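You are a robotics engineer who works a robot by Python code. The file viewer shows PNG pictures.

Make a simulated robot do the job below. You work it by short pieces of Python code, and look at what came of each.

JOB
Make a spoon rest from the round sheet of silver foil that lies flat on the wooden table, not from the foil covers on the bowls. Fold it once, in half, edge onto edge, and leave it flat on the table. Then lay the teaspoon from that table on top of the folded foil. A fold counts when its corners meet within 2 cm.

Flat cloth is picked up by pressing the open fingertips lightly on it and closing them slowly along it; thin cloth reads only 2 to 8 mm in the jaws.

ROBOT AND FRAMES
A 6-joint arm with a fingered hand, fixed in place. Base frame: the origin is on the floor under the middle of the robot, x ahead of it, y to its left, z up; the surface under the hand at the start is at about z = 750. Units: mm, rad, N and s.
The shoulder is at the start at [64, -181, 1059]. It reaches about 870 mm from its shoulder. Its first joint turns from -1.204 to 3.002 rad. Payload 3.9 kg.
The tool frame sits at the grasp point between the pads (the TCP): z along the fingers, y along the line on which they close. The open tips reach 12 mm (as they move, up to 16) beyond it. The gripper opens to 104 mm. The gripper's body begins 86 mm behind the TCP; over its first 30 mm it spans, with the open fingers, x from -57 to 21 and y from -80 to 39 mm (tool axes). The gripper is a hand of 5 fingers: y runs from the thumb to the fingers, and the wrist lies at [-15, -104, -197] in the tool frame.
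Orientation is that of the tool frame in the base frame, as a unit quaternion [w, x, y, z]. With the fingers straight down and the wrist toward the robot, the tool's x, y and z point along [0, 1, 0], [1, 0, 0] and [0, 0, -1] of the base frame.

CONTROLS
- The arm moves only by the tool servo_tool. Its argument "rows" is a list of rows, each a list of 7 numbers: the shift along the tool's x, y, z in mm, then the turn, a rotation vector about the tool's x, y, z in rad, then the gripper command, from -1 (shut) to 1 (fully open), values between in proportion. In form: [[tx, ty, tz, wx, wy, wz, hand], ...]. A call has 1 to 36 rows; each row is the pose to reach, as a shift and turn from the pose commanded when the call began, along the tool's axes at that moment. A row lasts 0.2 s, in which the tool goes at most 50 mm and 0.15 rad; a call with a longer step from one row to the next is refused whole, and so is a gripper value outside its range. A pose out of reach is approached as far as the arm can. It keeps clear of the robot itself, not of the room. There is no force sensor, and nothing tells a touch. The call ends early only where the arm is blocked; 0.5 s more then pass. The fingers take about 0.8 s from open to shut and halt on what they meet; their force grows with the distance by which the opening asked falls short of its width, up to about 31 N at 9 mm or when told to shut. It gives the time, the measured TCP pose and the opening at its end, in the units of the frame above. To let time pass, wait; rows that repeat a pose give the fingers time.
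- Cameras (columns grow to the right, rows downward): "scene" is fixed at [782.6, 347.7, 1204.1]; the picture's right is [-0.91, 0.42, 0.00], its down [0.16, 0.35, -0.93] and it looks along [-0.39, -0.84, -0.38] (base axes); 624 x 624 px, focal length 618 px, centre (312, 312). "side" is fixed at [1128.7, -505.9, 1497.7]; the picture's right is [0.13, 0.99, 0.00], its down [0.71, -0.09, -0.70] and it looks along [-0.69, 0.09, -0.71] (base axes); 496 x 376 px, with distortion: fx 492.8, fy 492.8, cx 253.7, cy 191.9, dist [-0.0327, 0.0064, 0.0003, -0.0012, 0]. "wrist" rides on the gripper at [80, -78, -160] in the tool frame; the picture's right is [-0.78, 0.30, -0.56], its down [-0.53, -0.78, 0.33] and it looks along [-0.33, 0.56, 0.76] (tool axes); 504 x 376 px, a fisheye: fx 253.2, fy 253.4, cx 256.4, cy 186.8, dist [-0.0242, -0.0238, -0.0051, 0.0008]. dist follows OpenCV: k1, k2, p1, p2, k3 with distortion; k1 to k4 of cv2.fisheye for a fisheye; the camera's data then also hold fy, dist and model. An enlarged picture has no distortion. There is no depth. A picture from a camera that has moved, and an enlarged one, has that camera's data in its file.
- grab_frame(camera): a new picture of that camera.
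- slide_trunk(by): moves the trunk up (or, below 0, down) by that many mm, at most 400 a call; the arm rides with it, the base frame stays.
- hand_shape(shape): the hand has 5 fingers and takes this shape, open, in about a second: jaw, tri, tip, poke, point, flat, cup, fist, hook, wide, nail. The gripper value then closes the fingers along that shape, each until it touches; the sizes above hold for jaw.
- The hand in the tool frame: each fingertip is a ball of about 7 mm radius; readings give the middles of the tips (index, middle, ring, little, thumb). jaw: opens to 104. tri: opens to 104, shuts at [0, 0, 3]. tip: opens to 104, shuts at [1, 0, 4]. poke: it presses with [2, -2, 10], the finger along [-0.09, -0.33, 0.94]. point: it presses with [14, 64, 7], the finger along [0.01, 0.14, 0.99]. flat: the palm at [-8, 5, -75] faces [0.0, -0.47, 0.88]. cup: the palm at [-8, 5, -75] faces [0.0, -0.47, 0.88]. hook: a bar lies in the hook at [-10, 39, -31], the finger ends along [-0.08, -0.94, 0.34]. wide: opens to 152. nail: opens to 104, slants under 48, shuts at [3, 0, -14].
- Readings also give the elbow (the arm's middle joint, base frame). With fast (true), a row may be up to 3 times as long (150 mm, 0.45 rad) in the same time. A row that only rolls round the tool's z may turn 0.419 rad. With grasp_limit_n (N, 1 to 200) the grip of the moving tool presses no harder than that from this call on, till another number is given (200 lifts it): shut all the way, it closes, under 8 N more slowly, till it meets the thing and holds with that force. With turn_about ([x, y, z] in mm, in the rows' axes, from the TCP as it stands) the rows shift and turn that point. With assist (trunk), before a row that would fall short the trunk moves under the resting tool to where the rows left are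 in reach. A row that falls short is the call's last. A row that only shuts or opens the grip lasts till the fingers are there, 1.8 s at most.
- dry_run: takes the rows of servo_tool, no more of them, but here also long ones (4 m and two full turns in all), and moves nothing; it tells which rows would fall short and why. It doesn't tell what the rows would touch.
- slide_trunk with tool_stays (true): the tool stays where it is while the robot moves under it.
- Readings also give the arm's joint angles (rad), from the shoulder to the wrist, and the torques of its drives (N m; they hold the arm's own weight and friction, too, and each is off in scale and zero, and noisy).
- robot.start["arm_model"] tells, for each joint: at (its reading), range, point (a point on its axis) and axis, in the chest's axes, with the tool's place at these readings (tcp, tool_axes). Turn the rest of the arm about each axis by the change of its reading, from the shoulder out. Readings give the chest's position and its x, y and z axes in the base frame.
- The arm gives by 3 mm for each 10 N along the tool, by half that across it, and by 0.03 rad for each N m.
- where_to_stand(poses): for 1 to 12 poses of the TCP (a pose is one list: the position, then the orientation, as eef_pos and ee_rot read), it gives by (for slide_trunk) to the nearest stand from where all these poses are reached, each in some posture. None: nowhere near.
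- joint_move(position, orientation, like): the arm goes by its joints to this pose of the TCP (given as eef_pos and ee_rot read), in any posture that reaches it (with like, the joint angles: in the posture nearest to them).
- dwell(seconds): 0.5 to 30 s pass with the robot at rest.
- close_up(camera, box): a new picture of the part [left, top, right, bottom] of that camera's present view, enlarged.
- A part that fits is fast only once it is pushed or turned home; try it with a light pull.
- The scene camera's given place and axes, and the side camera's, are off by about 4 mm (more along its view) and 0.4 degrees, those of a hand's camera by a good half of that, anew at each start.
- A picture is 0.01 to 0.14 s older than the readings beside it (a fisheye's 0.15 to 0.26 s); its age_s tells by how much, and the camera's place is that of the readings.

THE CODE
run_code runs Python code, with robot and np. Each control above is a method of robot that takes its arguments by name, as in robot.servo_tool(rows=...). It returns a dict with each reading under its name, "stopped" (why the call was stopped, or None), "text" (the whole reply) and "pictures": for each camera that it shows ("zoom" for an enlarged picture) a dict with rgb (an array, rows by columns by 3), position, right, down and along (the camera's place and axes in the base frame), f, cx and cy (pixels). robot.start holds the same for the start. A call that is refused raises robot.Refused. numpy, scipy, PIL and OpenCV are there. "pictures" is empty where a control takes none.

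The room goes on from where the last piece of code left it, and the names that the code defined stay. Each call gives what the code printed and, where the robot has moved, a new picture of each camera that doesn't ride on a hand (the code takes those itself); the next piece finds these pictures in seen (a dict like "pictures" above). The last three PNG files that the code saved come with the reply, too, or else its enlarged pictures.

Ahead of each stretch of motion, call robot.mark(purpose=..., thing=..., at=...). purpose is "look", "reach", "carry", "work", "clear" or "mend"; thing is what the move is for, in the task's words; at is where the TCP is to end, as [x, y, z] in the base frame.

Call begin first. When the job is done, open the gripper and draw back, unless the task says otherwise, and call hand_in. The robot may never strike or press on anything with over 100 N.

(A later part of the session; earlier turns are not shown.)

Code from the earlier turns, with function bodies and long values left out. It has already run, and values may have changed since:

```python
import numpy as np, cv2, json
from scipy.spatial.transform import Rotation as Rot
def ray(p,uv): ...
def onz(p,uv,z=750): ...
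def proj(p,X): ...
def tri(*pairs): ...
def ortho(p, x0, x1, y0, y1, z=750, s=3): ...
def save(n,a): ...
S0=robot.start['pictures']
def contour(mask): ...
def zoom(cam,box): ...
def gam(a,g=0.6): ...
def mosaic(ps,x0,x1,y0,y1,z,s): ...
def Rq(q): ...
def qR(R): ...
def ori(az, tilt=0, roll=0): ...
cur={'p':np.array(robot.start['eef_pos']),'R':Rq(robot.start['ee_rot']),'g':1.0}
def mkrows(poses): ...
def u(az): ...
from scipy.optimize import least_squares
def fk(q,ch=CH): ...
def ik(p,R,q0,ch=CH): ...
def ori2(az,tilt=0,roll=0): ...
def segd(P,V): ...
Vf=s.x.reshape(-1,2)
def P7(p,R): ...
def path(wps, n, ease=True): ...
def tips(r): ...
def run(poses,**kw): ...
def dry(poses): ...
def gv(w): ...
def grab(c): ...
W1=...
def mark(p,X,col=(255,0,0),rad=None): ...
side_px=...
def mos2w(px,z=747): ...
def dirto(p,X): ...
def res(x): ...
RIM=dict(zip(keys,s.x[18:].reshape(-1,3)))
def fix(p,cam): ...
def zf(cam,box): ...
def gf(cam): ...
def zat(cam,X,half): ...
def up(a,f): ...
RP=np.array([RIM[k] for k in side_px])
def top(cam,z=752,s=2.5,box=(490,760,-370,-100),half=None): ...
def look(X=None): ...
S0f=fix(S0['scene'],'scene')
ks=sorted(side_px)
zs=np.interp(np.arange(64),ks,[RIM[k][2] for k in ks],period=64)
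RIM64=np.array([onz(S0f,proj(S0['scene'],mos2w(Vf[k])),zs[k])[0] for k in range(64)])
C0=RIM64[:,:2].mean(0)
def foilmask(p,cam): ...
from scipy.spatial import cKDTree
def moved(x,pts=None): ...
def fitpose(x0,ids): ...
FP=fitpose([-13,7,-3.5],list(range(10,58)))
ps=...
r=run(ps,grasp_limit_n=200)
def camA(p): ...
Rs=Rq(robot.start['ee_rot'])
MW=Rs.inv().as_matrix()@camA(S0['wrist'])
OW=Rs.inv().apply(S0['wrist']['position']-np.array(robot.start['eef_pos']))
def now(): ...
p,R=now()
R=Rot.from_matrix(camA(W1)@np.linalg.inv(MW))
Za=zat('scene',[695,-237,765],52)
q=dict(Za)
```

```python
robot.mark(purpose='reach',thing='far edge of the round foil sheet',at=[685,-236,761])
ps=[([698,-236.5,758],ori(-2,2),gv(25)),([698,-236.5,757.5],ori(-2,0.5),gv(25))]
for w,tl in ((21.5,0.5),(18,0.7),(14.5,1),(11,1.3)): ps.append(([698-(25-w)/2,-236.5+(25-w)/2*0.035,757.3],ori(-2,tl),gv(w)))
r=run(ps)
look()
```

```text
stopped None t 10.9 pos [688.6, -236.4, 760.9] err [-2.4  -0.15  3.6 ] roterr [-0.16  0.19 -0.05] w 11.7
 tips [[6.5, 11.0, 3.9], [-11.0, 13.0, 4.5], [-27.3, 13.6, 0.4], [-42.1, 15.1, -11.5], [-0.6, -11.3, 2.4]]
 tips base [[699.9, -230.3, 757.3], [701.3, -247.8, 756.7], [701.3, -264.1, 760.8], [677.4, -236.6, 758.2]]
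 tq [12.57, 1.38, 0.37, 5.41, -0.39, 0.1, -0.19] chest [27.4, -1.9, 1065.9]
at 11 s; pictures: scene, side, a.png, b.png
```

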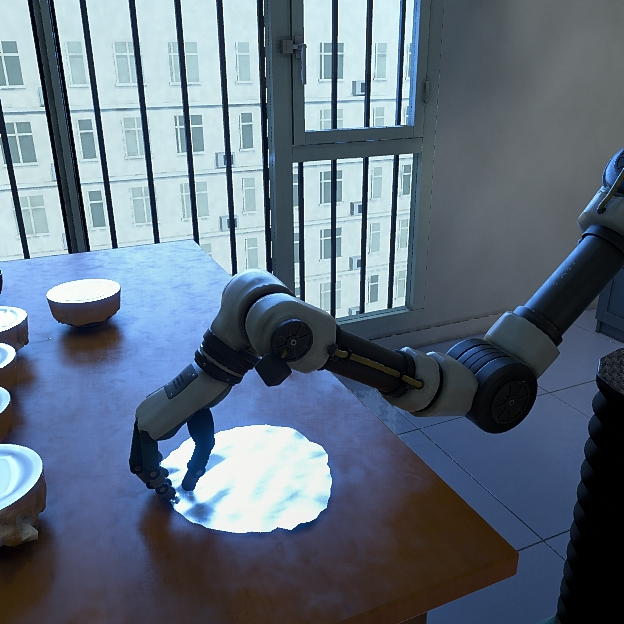

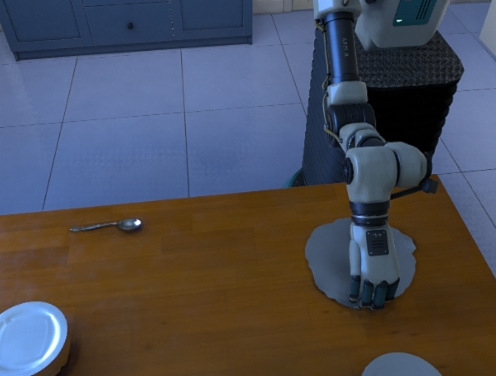

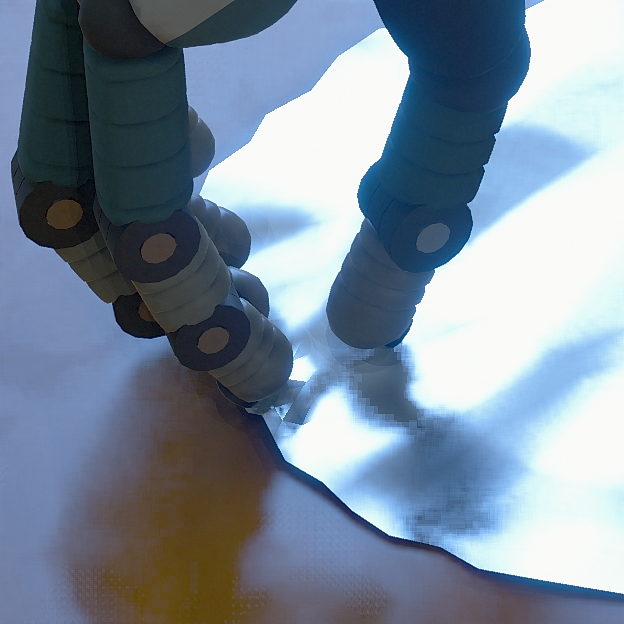

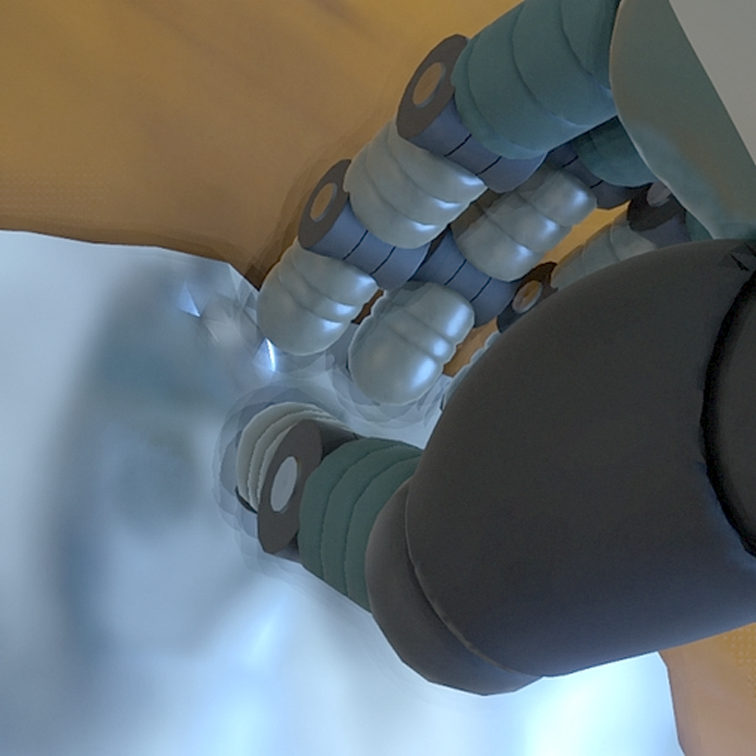

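```python
FP=fitpose([-17,3,-1],list(range(14,54)))
print(moved(FP)[[1,2,3,4,5,19,35,51]])
Zw=zf('wrist',[205,195,285,275]);save('c.png',up(gam(Zw['rgb']),2))
Za=zat('scene',[690,-232,757],26);save('a.png',up(gam(Za['rgb']),1.5))
RP0=RP.copy();RP=moved(FP)
save('b.png',np.hstack([top('scene',box=(480,750,-370,-100)),top('side',box=(480,750,-370,-100))]))
```

```text
[-17.33   3.76  -2.11] 0.7256226646181946
[[ 708.9  -257.64  753.54]
 [ 710.69 -247.18  754.23]
 [ 708.08 -236.68  753.87]
 [ 706.77 -226.4   753.52]
 [ 705.14 -216.4   753.16]
 [ 609.45 -136.2   751.8 ]
 [ 506.04 -228.08  752.26]
 [ 601.   -332.6   753.85]]
at 11 s; pictures: c.png, a.png, b.png
```

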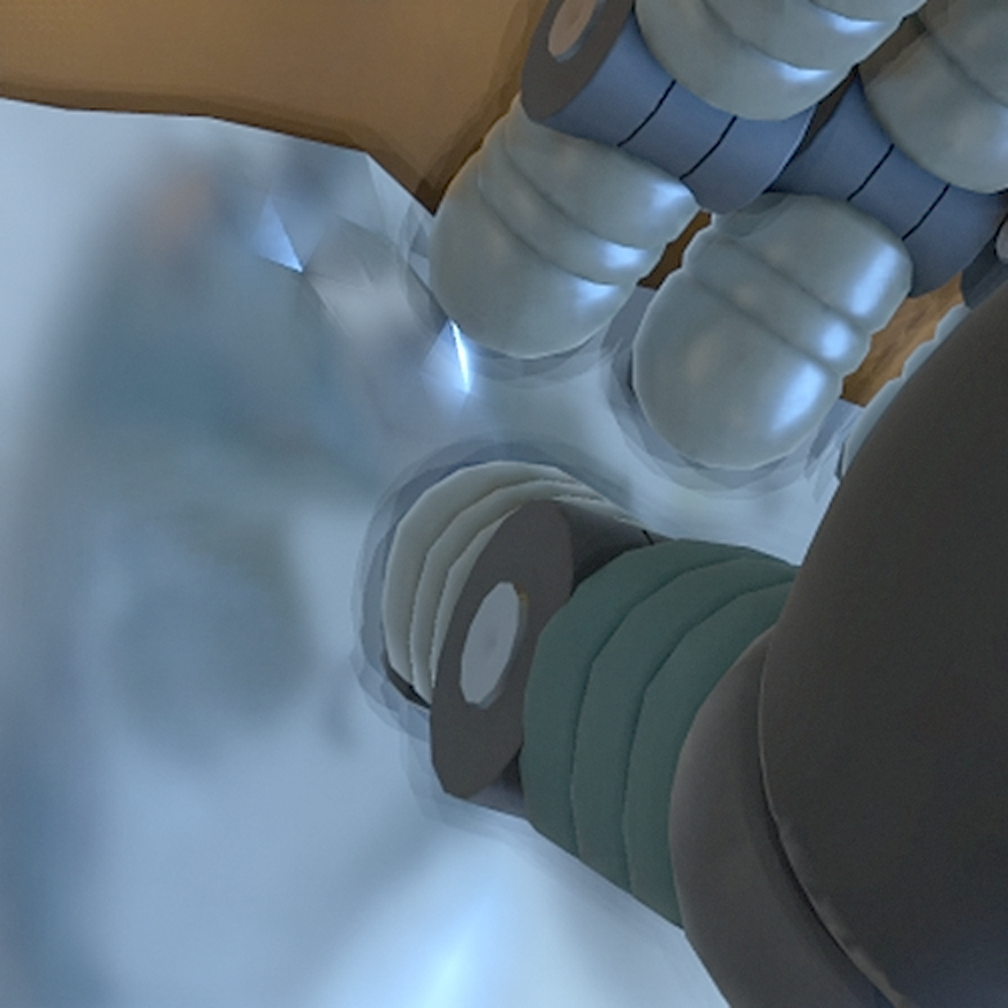

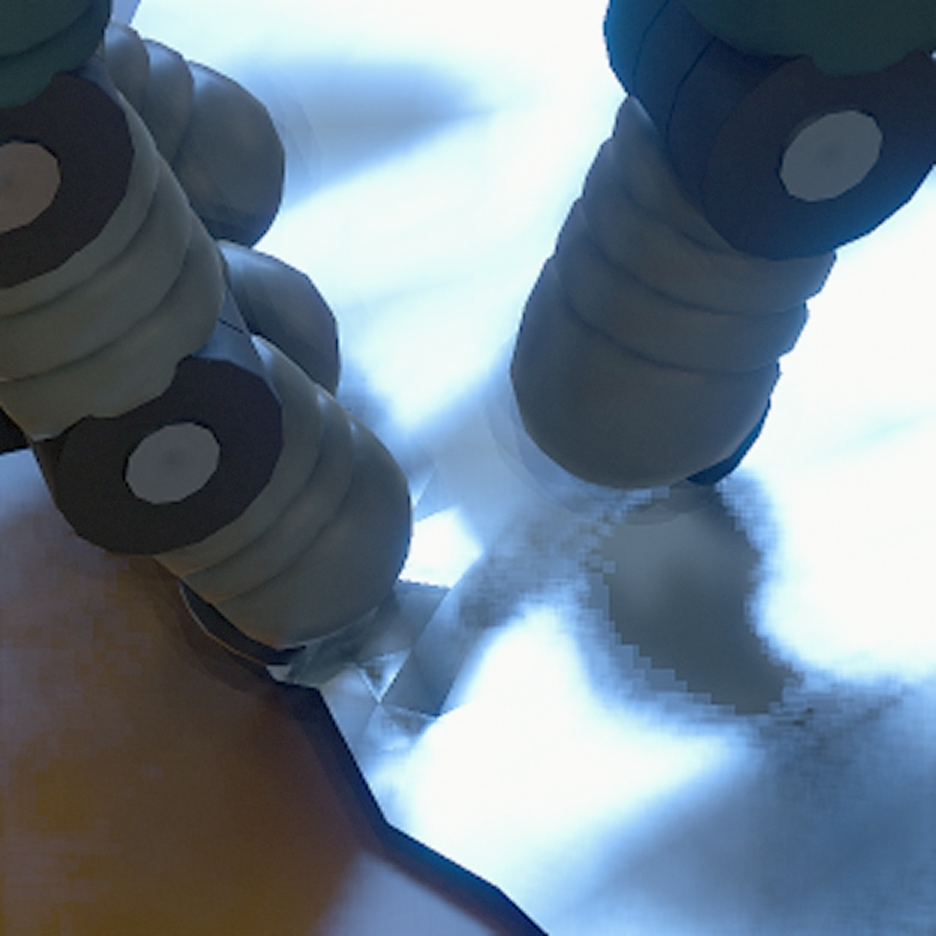

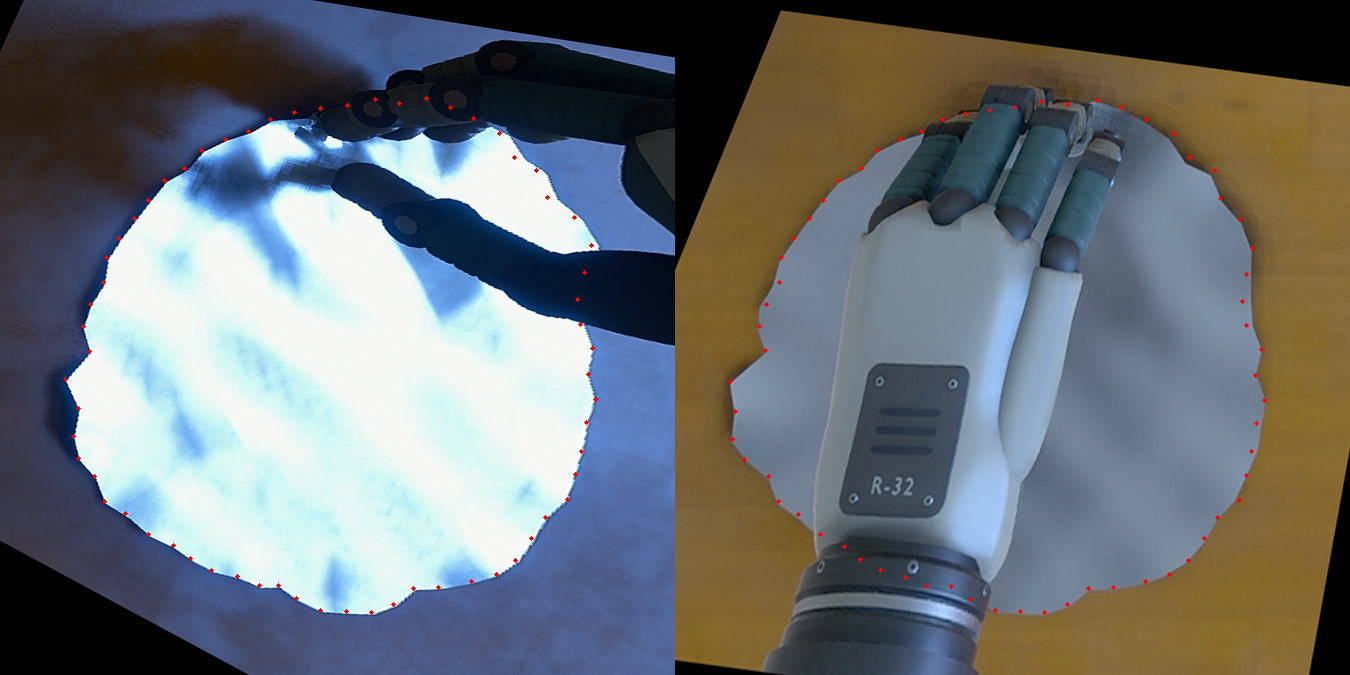

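```python
ps=[([691,-236.25,757.0],ori(-2,3),gv(11))]
for w,tl in ((7.5,3.5),(4,4),(0,4.5)): ps.append(([698-(25-w)/2,-236.5+(25-w)/2*0.035,757.0],ori(-2,tl),gv(w)))
ps.append(ps[-1])
r=run(ps)
def look2():
    Zw=zf('wrist',[205,195,285,275]);save('c.png',up(gam(Zw['rgb']),1.6))
    Za=zat('scene',np.array(r['eef_pos'])+[0,0,-4],36);save('a.png',up(gam(Za['rgb']),1.5))
look2()
```

```text
stopped None t 12.5 pos [683.9, -235.4, 762.6] err [-1.6   0.66  5.6 ] roterr [-0.36  0.08  0.03] w 0.0
 tips [[6.3, 5.8, 5.2], [-10.6, 6.5, 4.0], [-27.3, 0.4, 1.4], [-42.9, 2.4, -11.7], [-0.4, -2.4, 2.6]]
 tips base [[690.3, -229.3, 757.9], [690.3, -246.2, 759.1], [683.5, -262.7, 761.2], [681.7, -235.7, 759.8]]
 tq [11.94, 1.01, 0.13, 4.52, -0.55, -0.1, -0.25] chest [27.0, -1.7, 1065.9]
at 12 s; pictures: scene, side, c.png, a.png
```

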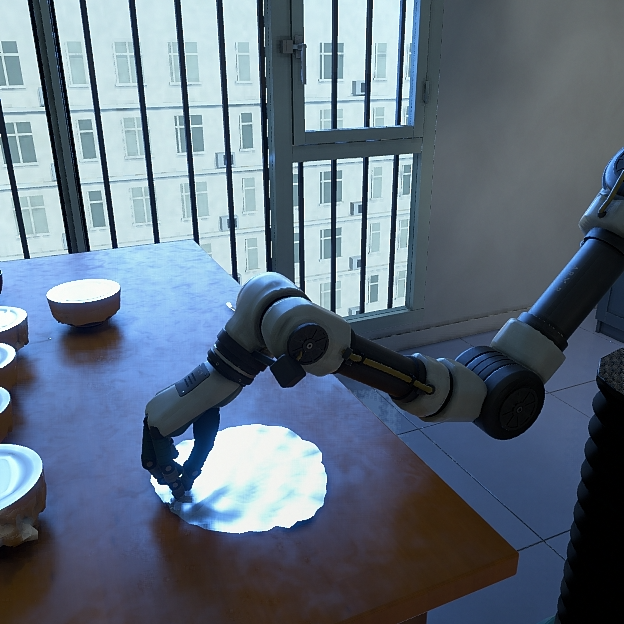

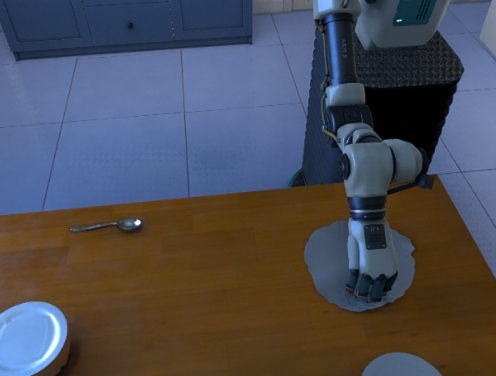

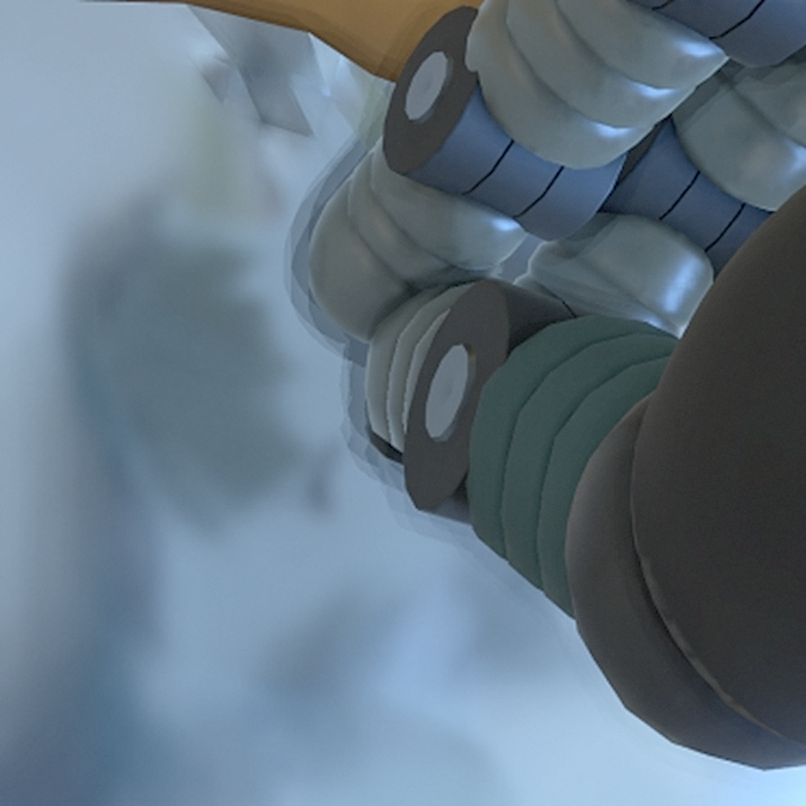

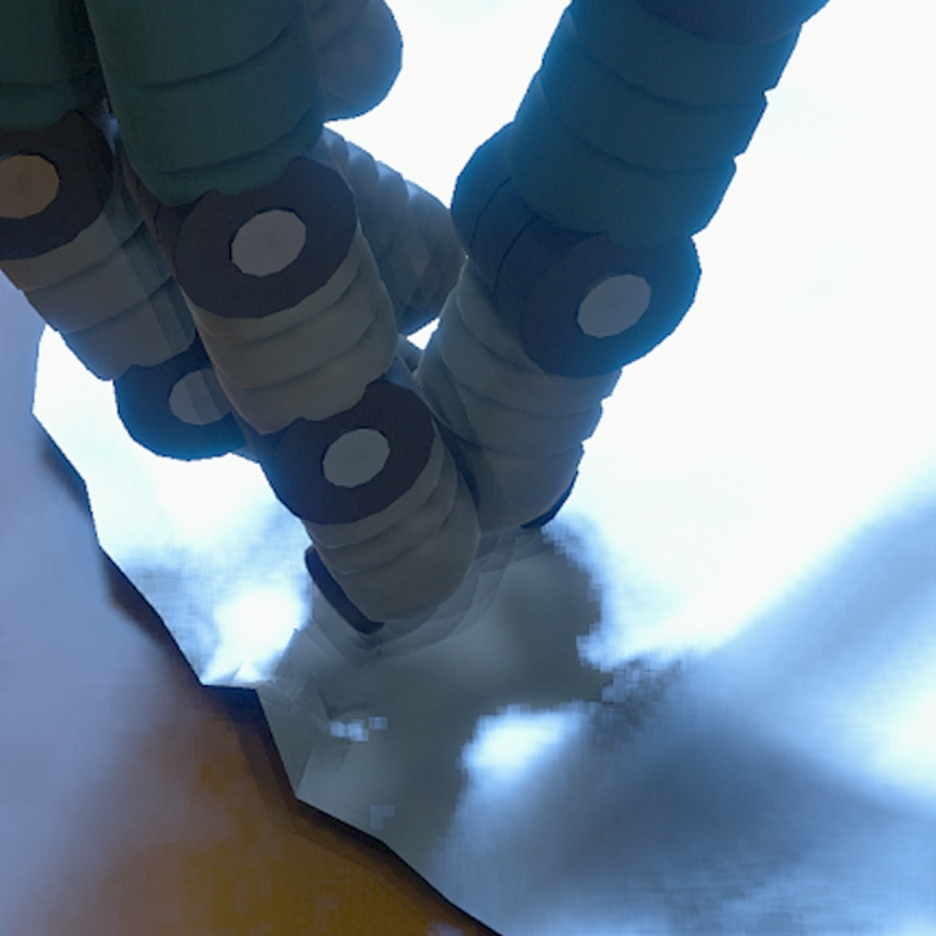

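```python
FP=fitpose([-12,3,-1],list(range(14,54)))
RP=moved(FP);print(RP[[0,1,2,3,4,5,6,19,35,51]])
Zs=zat('side',[705,-235,755],41);Za=zat('scene',[700,-235,755],52)
save('a.png',up(gam(mark(Zs,RP)),2.2));save('c.png',up(gam(mark(Za,RP)),1.6))
save('b.png',np.hstack([top('scene',box=(480,750,-370,-100)),top('side',box=(480,750,-370,-100))]))
```

```text
[-12.1    0.84   0.28] 0.6963802247633157
[[ 717.21 -267.7   753.18]
 [ 715.03 -256.27  753.54]
 [ 716.38 -245.75  754.23]
 [ 713.34 -235.37  753.87]
 [ 711.6  -225.15  753.52]
 [ 709.55 -215.23  753.16]
 [ 706.45 -206.17  752.8 ]
 [ 610.61 -139.09  751.8 ]
 [ 511.12 -235.19  752.26]
 [ 610.35 -335.67  753.85]]
at 12 s; pictures: a.png, c.png, b.png
```

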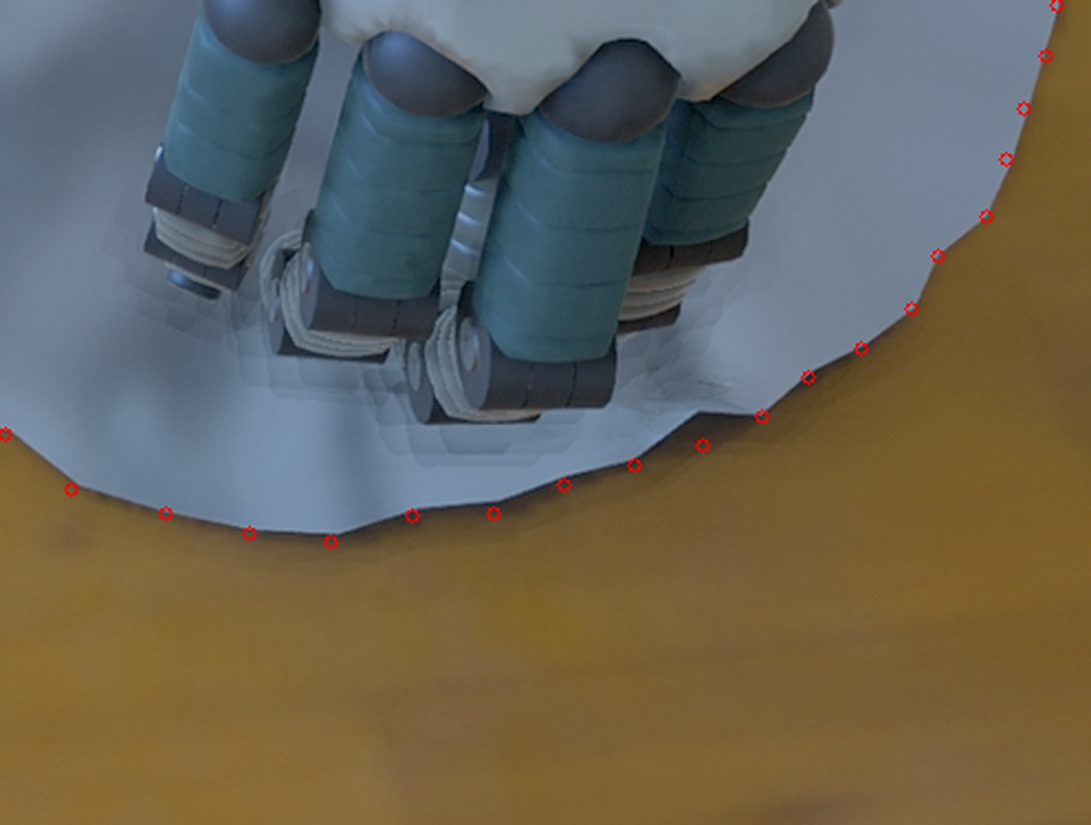

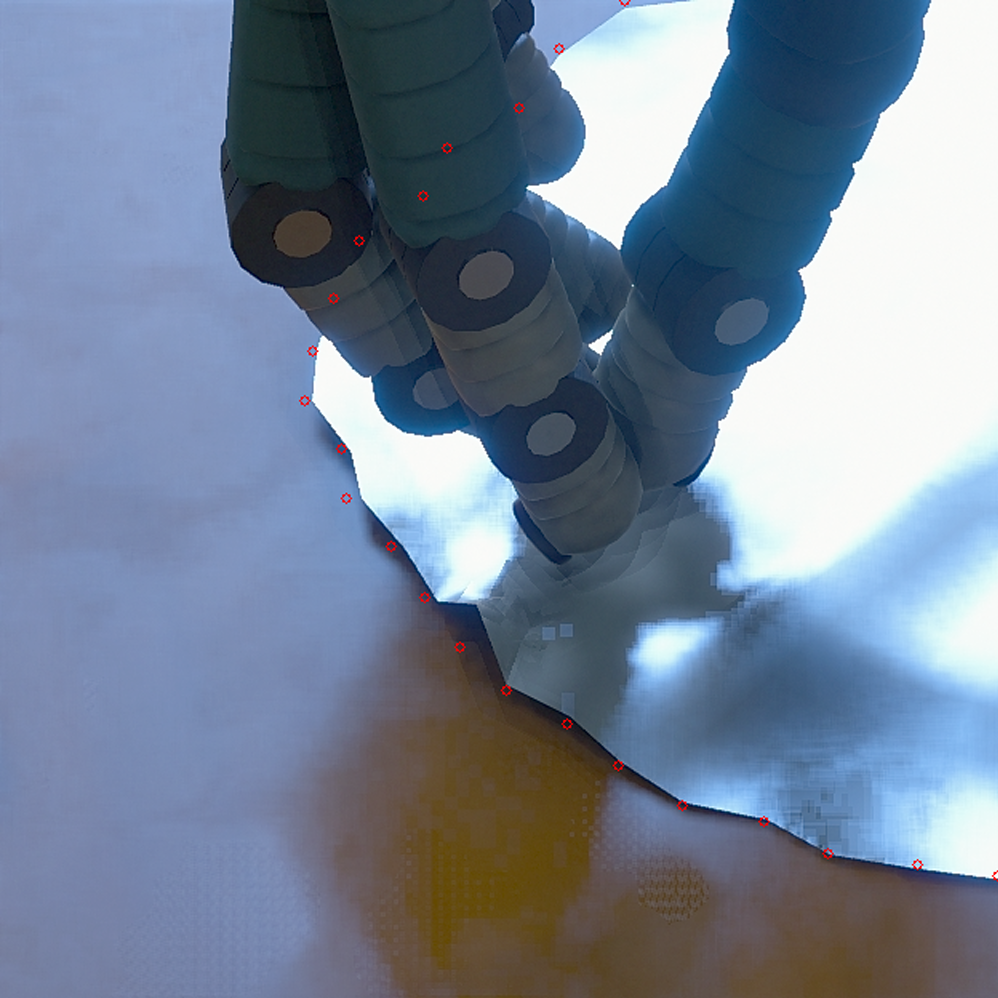

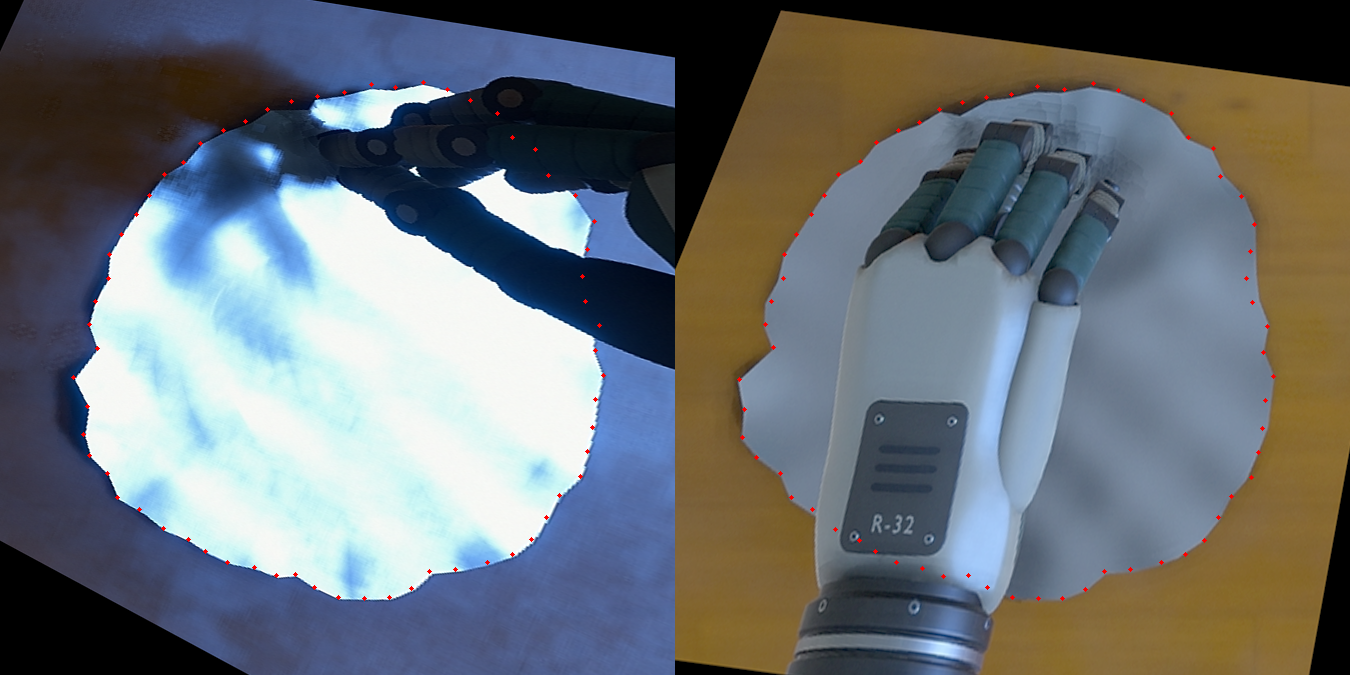

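```python
for k,a,b in ((0,(314,401),(337,534)),(1,(351,454),(416,509)),(2,(360,498),(500,501)),(3,(401,548),(567,477)),(4,(438,602),(636,459)),(5,(478,604),(700,412)),(6,(507,685),(765,415)),(7,(569,715),(812,374)),(9,(681,802),(911,309))):
    X,e=tri((Za,np.array(a)/1.6),(Zs,np.array(b)/2.2));print(k,X,np.round(e,1))
```

```text
0 [ 716.28 -266.57  753.46] [0.1 0.1]
1 [ 714.   -255.21  753.03] [0. 0.]
2 [ 714.99 -244.55  754.48] [0.1 0.1]
3 [ 712.29 -234.54  753.63] [0. 0.]
4 [ 710.26 -224.4   752.61] [0.1 0.1]
5 [ 707.17 -215.77  757.53] [0.3 0.3]
6 [ 706.41 -205.82  753.36] [0.2 0.2]
7 [ 701.26 -197.68  753.49] [0.3 0.3]
9 [ 692.7  -180.56  751.82] [0. 0.]
at 12 s; pictures: none, as the robot has not moved
```

```python
robot.mark(purpose='mend',thing='pinch on the raised far edge of the round foil sheet',at=[699,-217,750])
ps=path([([687,-235,770],ori(-1,3),gv(8)),([699,-218,778],ori(0,0),gv(30))],5)
r=run(ps)
r=robot.hand_shape(shape='nail');print(r['text']);cur['g']=1.0
ps=path([([699,-218,772],ori(0,0),gv(26))],5)
r=run(ps)
look([699,-218,775])
```

```text
stopped None t 13.9 pos [697.7, -218.3, 780.7] err [-1.3 -0.3  2.7] roterr [-0.08  0.08  0.  ] w 29.9
 tips [[6.3, 22.6, 4.2], [-11.2, 21.8, 3.6], [-27.5, 21.5, 0.8], [-42.5, 25.1, -11.3], [0.1, -23.0, 3.4]]
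 tips base [[720.3, -212.0, 776.5], [719.5, -229.5, 777.1], [719.2, -245.8, 779.9], [674.7, -218.2, 777.3]]
 tq [16.89, 0.84, 0.34, 7.19, -0.85, 0.79, -0.2] chest [29.4, -2.6, 1066.4]
clock: 14.8
eef_pos: [697.7, -218.2, 780.8]
ee_rot: [0.0, 0.707, 0.707, 0.002]
grip_width: 103.7
shape: nail
fingertips: [[-0.2, 59.0, 2.2], [-9.7, -3.8, -42.9], [-25.4, -6.6, -51.2], [-35.9, -7.6, -56.8], [-0.3, -59.0, 2.4]]
joint angles: [0.981, -0.026, 0.0, 1.363, -0.024, -1.484, 0.003]
joint torques: [16.71, 1.06, 0.2, 6.94, -0.75, 0.76, -0.21]
elbow: [313.4, -171.7, 841.6]
trunk travel left (down, up): [-175.0, 282.0]
chest position: [29.3, -2.6, 1066.4]
chest axes: [[0.9778, 0.0004, -0.2094], [0.0, 1.0, 0.002], [0.2094, -0.0019, 0.9778]]
stopped None t 17.3 pos [697.1, -219.0, 774.6] err [-1.9 -1.   2.6] roterr [-0.16  0.16  0.  ] w 25.9
 tips [[2.2, 19.7, -13.6], [-9.0, -4.1, -47.2], [-25.1, -6.7, -55.4], [-36.4, -7.8, -61.8], [1.3, -20.8, -15.6]]
 tips base [[716.8, -216.8, 788.3], [692.9, -228.1, 821.8], [690.2, -244.3, 829.9], [676.3, -217.7, 790.1]]
 tq [16.73, 1.24, 0.37, 7.33, -0.79, 0.7, -0.2] chest [29.3, -2.6, 1066.4]
at 17 s; pictures: scene, side, a.png, b.png
```

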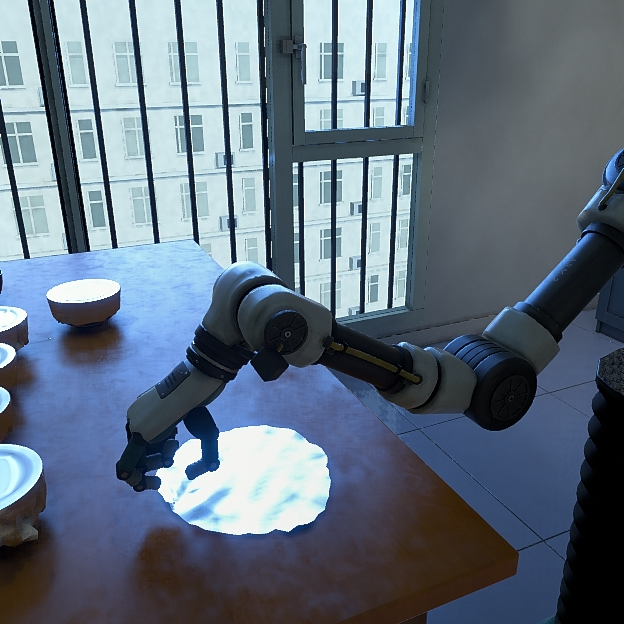

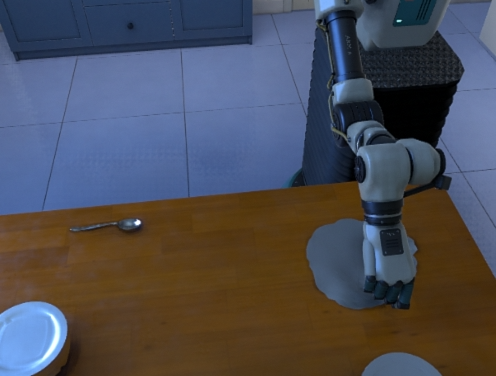

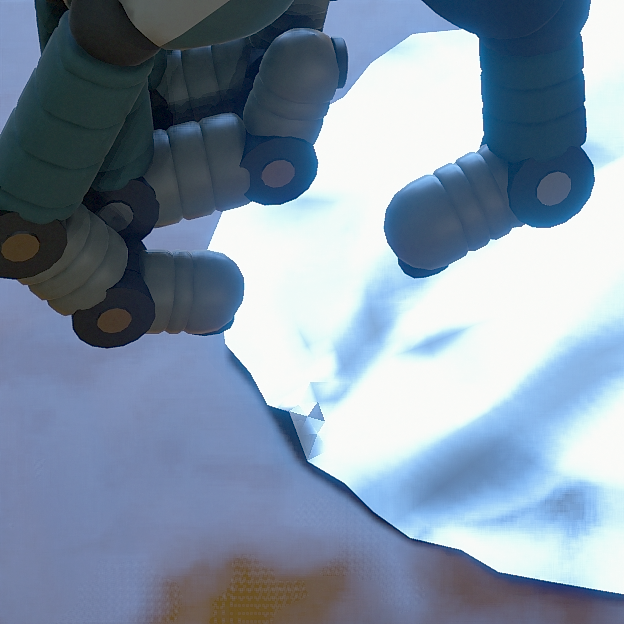

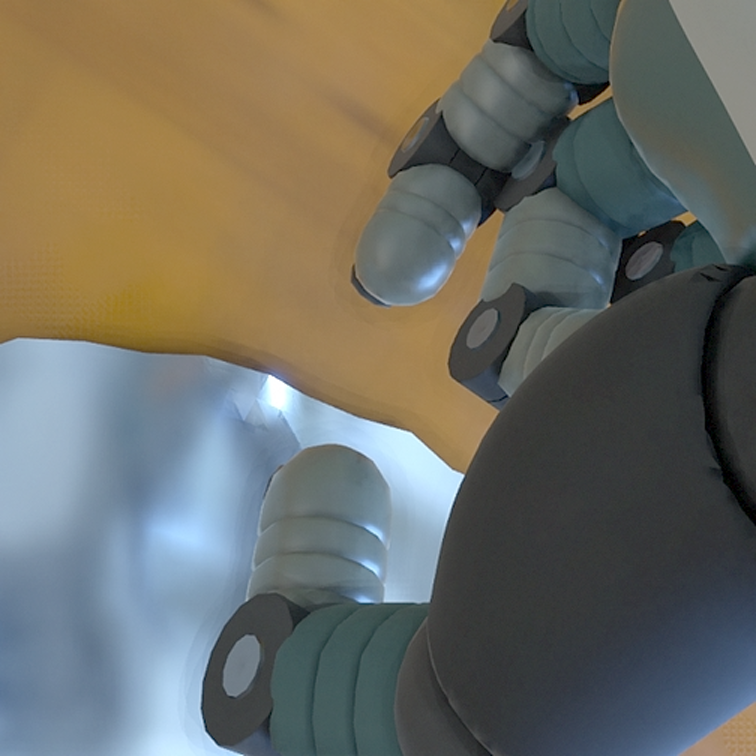

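```python
FP=fitpose([-15,0,0],list(range(10,58)))
RP=moved(FP);print(RP[[0,1,2,3,4,5,6,19,35,51]])
Zs=zat('side',[705,-225,765],41);Za=zat('scene',[705,-218,772],52)
T=tips(r)
q=dict(Za);q['rgb']=gam(Za['rgb']);q['rgb']=mark(q,T[[0,4]],rad=7)
save('a.png',up(gam(mark(Zs,RP)),2.2));save('c.png',up(mark(q,RP),1.6))
```

```text
[-15.24   5.07  -2.66] 0.7275303918651845
[[ 712.35 -268.84  753.18]
 [ 710.76 -257.31  753.54]
 [ 712.65 -246.87  754.23]
 [ 710.14 -236.35  753.87]
 [ 708.93 -226.05  753.52]
 [ 707.39 -216.04  753.16]
 [ 704.75 -206.83  752.8 ]
 [ 612.48 -134.93  751.8 ]
 [ 508.19 -225.81  752.26]
 [ 602.15 -331.24  753.85]]
at 17 s; pictures: a.png, c.png
```

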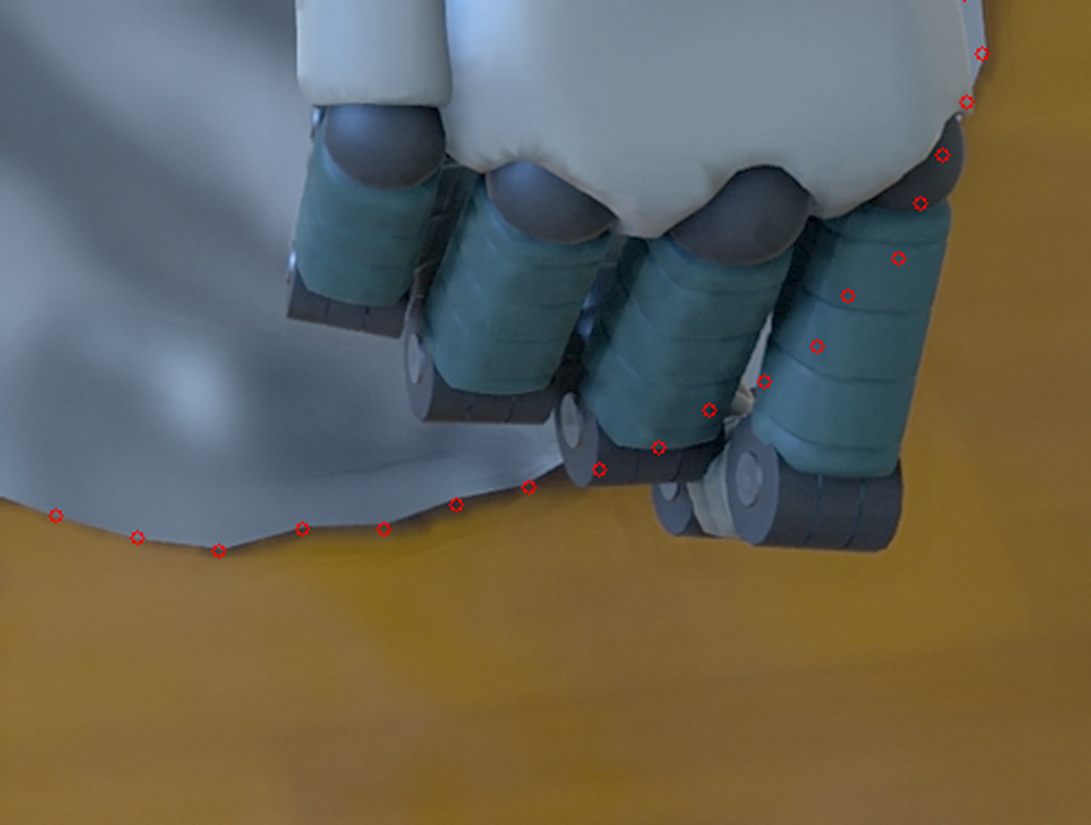

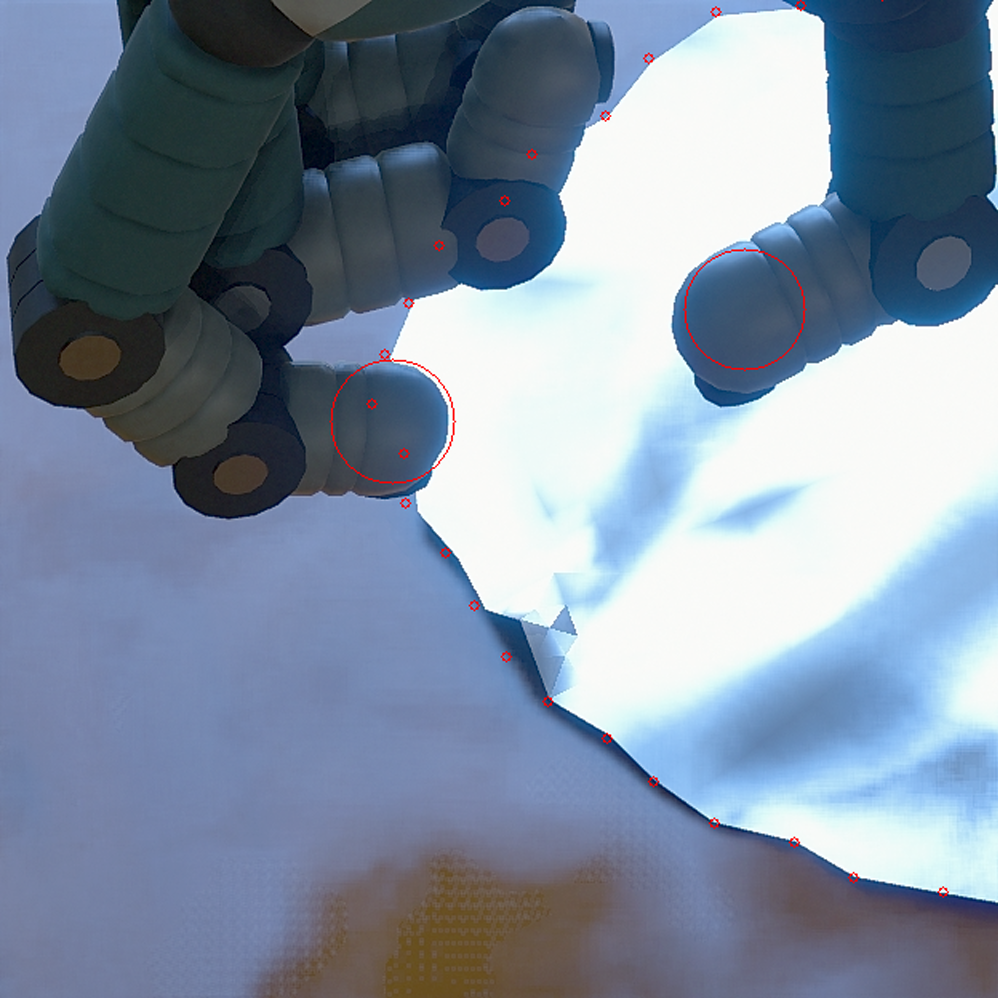

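```python
robot.mark(purpose='reach',thing='raised far edge of the round foil sheet',at=[695,-218,745])
ps=path([([697,-217.8,752],ori(0,0.7),gv(26)),([696.8,-217.8,742.6],ori(0,1),gv(26))],7)
r=run(ps)
def look3(X):
    Zw=zf('wrist',[205,185,305,295]);save('c.png',up(gam(Zw['rgb']),1.6))
    Za=zat('scene',X,44);save('a.png',up(gam(Za['rgb']),1.5));return Za,Zw
Za,Zw=look3([697,-218,762])
```

```text
stopped None t 19.0 pos [695.1, -216.5, 744.3] err [-1.7  1.3  1.7] roterr [-0.05  0.24 -0.16] w 25.7
 tips [[3.2, 20.0, -12.4], [-9.5, -4.0, -46.8], [-25.1, -6.7, -55.4], [-36.0, -7.6, -61.3], [1.3, -20.8, -15.6]]
 tips base [[714.9, -213.3, 757.1], [690.3, -226.2, 791.0], [687.5, -241.9, 799.5], [674.0, -215.3, 759.5]]
 tq [15.93, 0.59, 0.43, 7.87, -0.89, 0.8, -0.18] chest [29.2, -2.6, 1066.4]
at 19 s; pictures: scene, side, c.png, a.png
```

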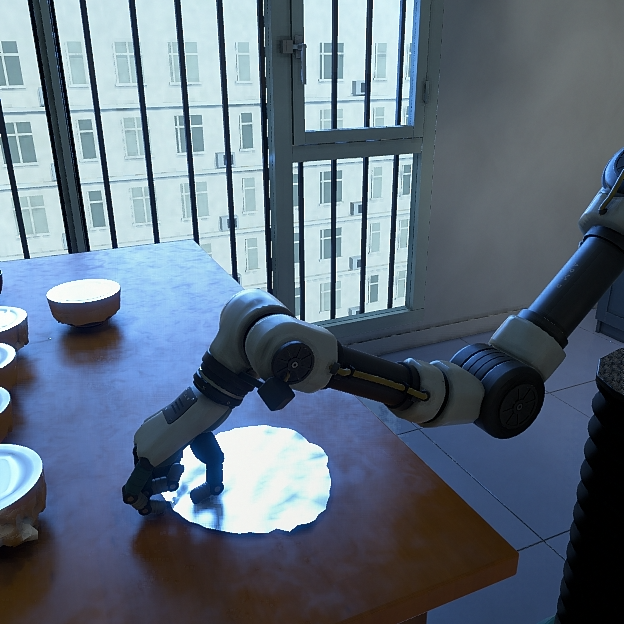

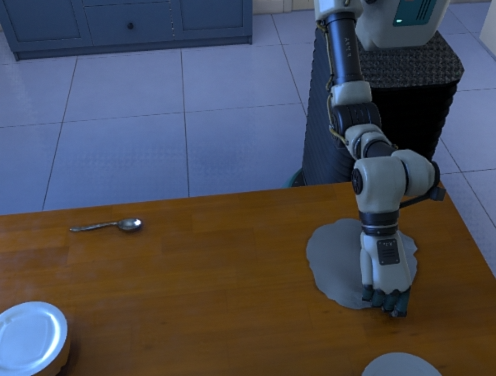

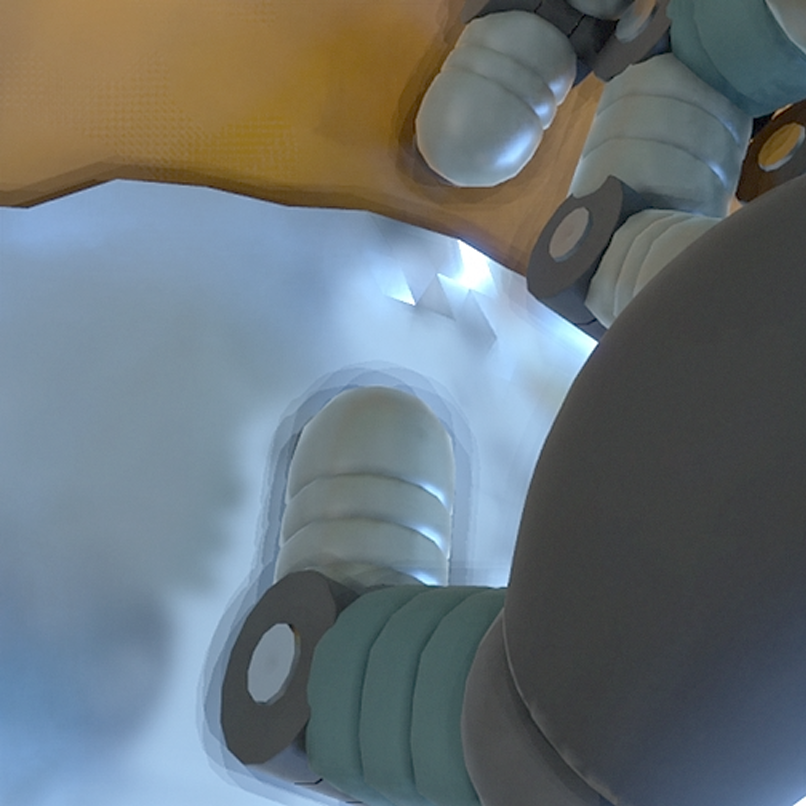

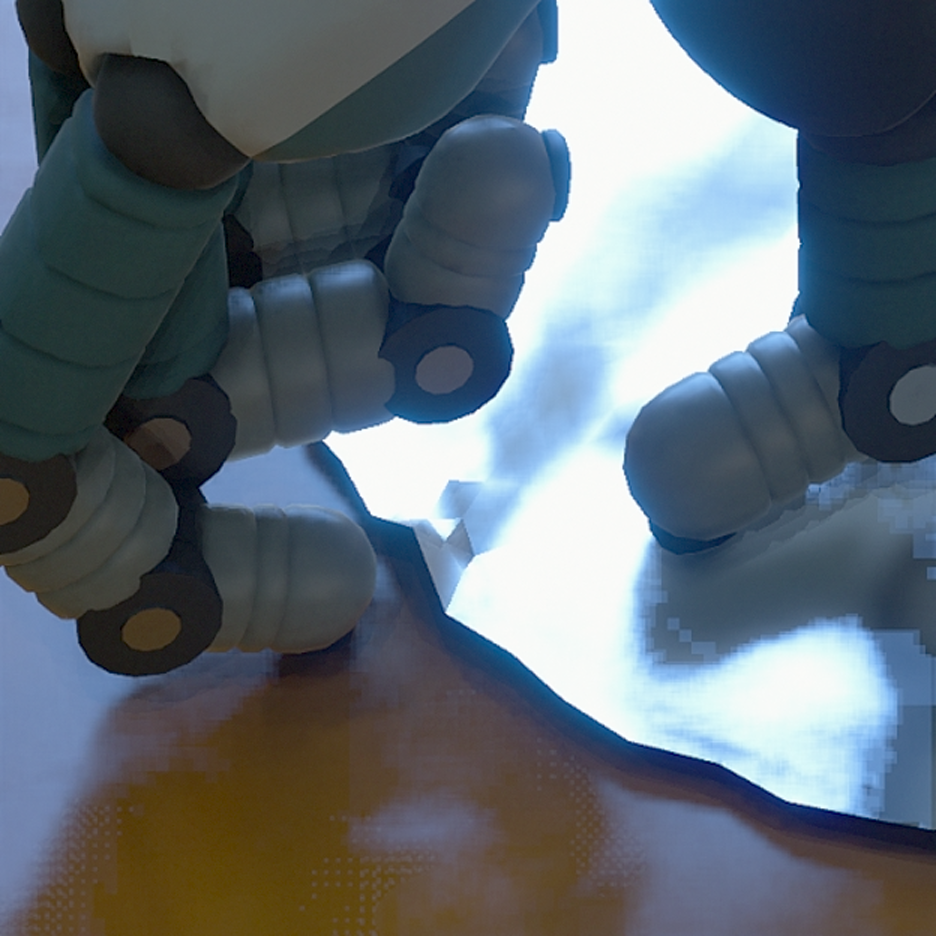

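```python
for k,a,b in ((5,(412,526),(458,239)),(6,(445,613),(368,211)),(9,(625,740),(116,180)),('ball',(306,579),(478,127))):
    X,e=tri((Za,np.array(a)/1.5),(Zw,np.array(b)/1.6));print(k,X,np.round(e,1))
```

```text
5 [ 703.31 -217.05  755.76] [2. 2.]
6 [ 702.47 -207.46  751.78] [1.8 1.8]
9 [ 690.11 -180.51  752.28] [1.9 1.9]
ball [ 715.6  -213.81  756.51] [1. 1.]
at 19 s; pictures: none, as the robot has not moved
```

```python
def thumb_tool(w): return np.array([1.3,-(w+15.6)/2,-15.6])
TH=cur['p']+cur['R'].apply(thumb_tool(26))+[0,0,-1.0]
def tpose(w,az,tl,dz=0): 
    R=ori(az,tl);return (TH+[0,0,dz]-R.apply(thumb_tool(w)),R,gv(w))
ps=[tpose(26,-1.5,1),tpose(22.5,-3,1),tpose(19,-3,1),tpose(15.5,-3,1)]
r=run(ps)
Za,Zw=look3([692,-218,762])
```

```text
stopped None t 20.4 pos [687.5, -217.3, 743.8] err [-3.96  1.33  2.29] roterr [ 0.11 -0.06  0.08] w 5.2
 tips [[3.9, 7.5, -16.6], [-9.4, -2.8, -55.3], [-24.8, -7.7, -63.1], [-35.7, -8.8, -67.9], [3.9, -6.0, -17.8]]
 tips base [[694.9, -213.8, 760.5], [683.3, -226.4, 799.1], [677.5, -241.5, 806.8], [681.4, -213.1, 761.5]]
 tq [16.57, 0.53, 0.4, 6.89, -0.84, 0.59, -0.16] chest [29.2, -2.5, 1066.4]
at 21 s; pictures: scene, side, c.png, a.png
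```

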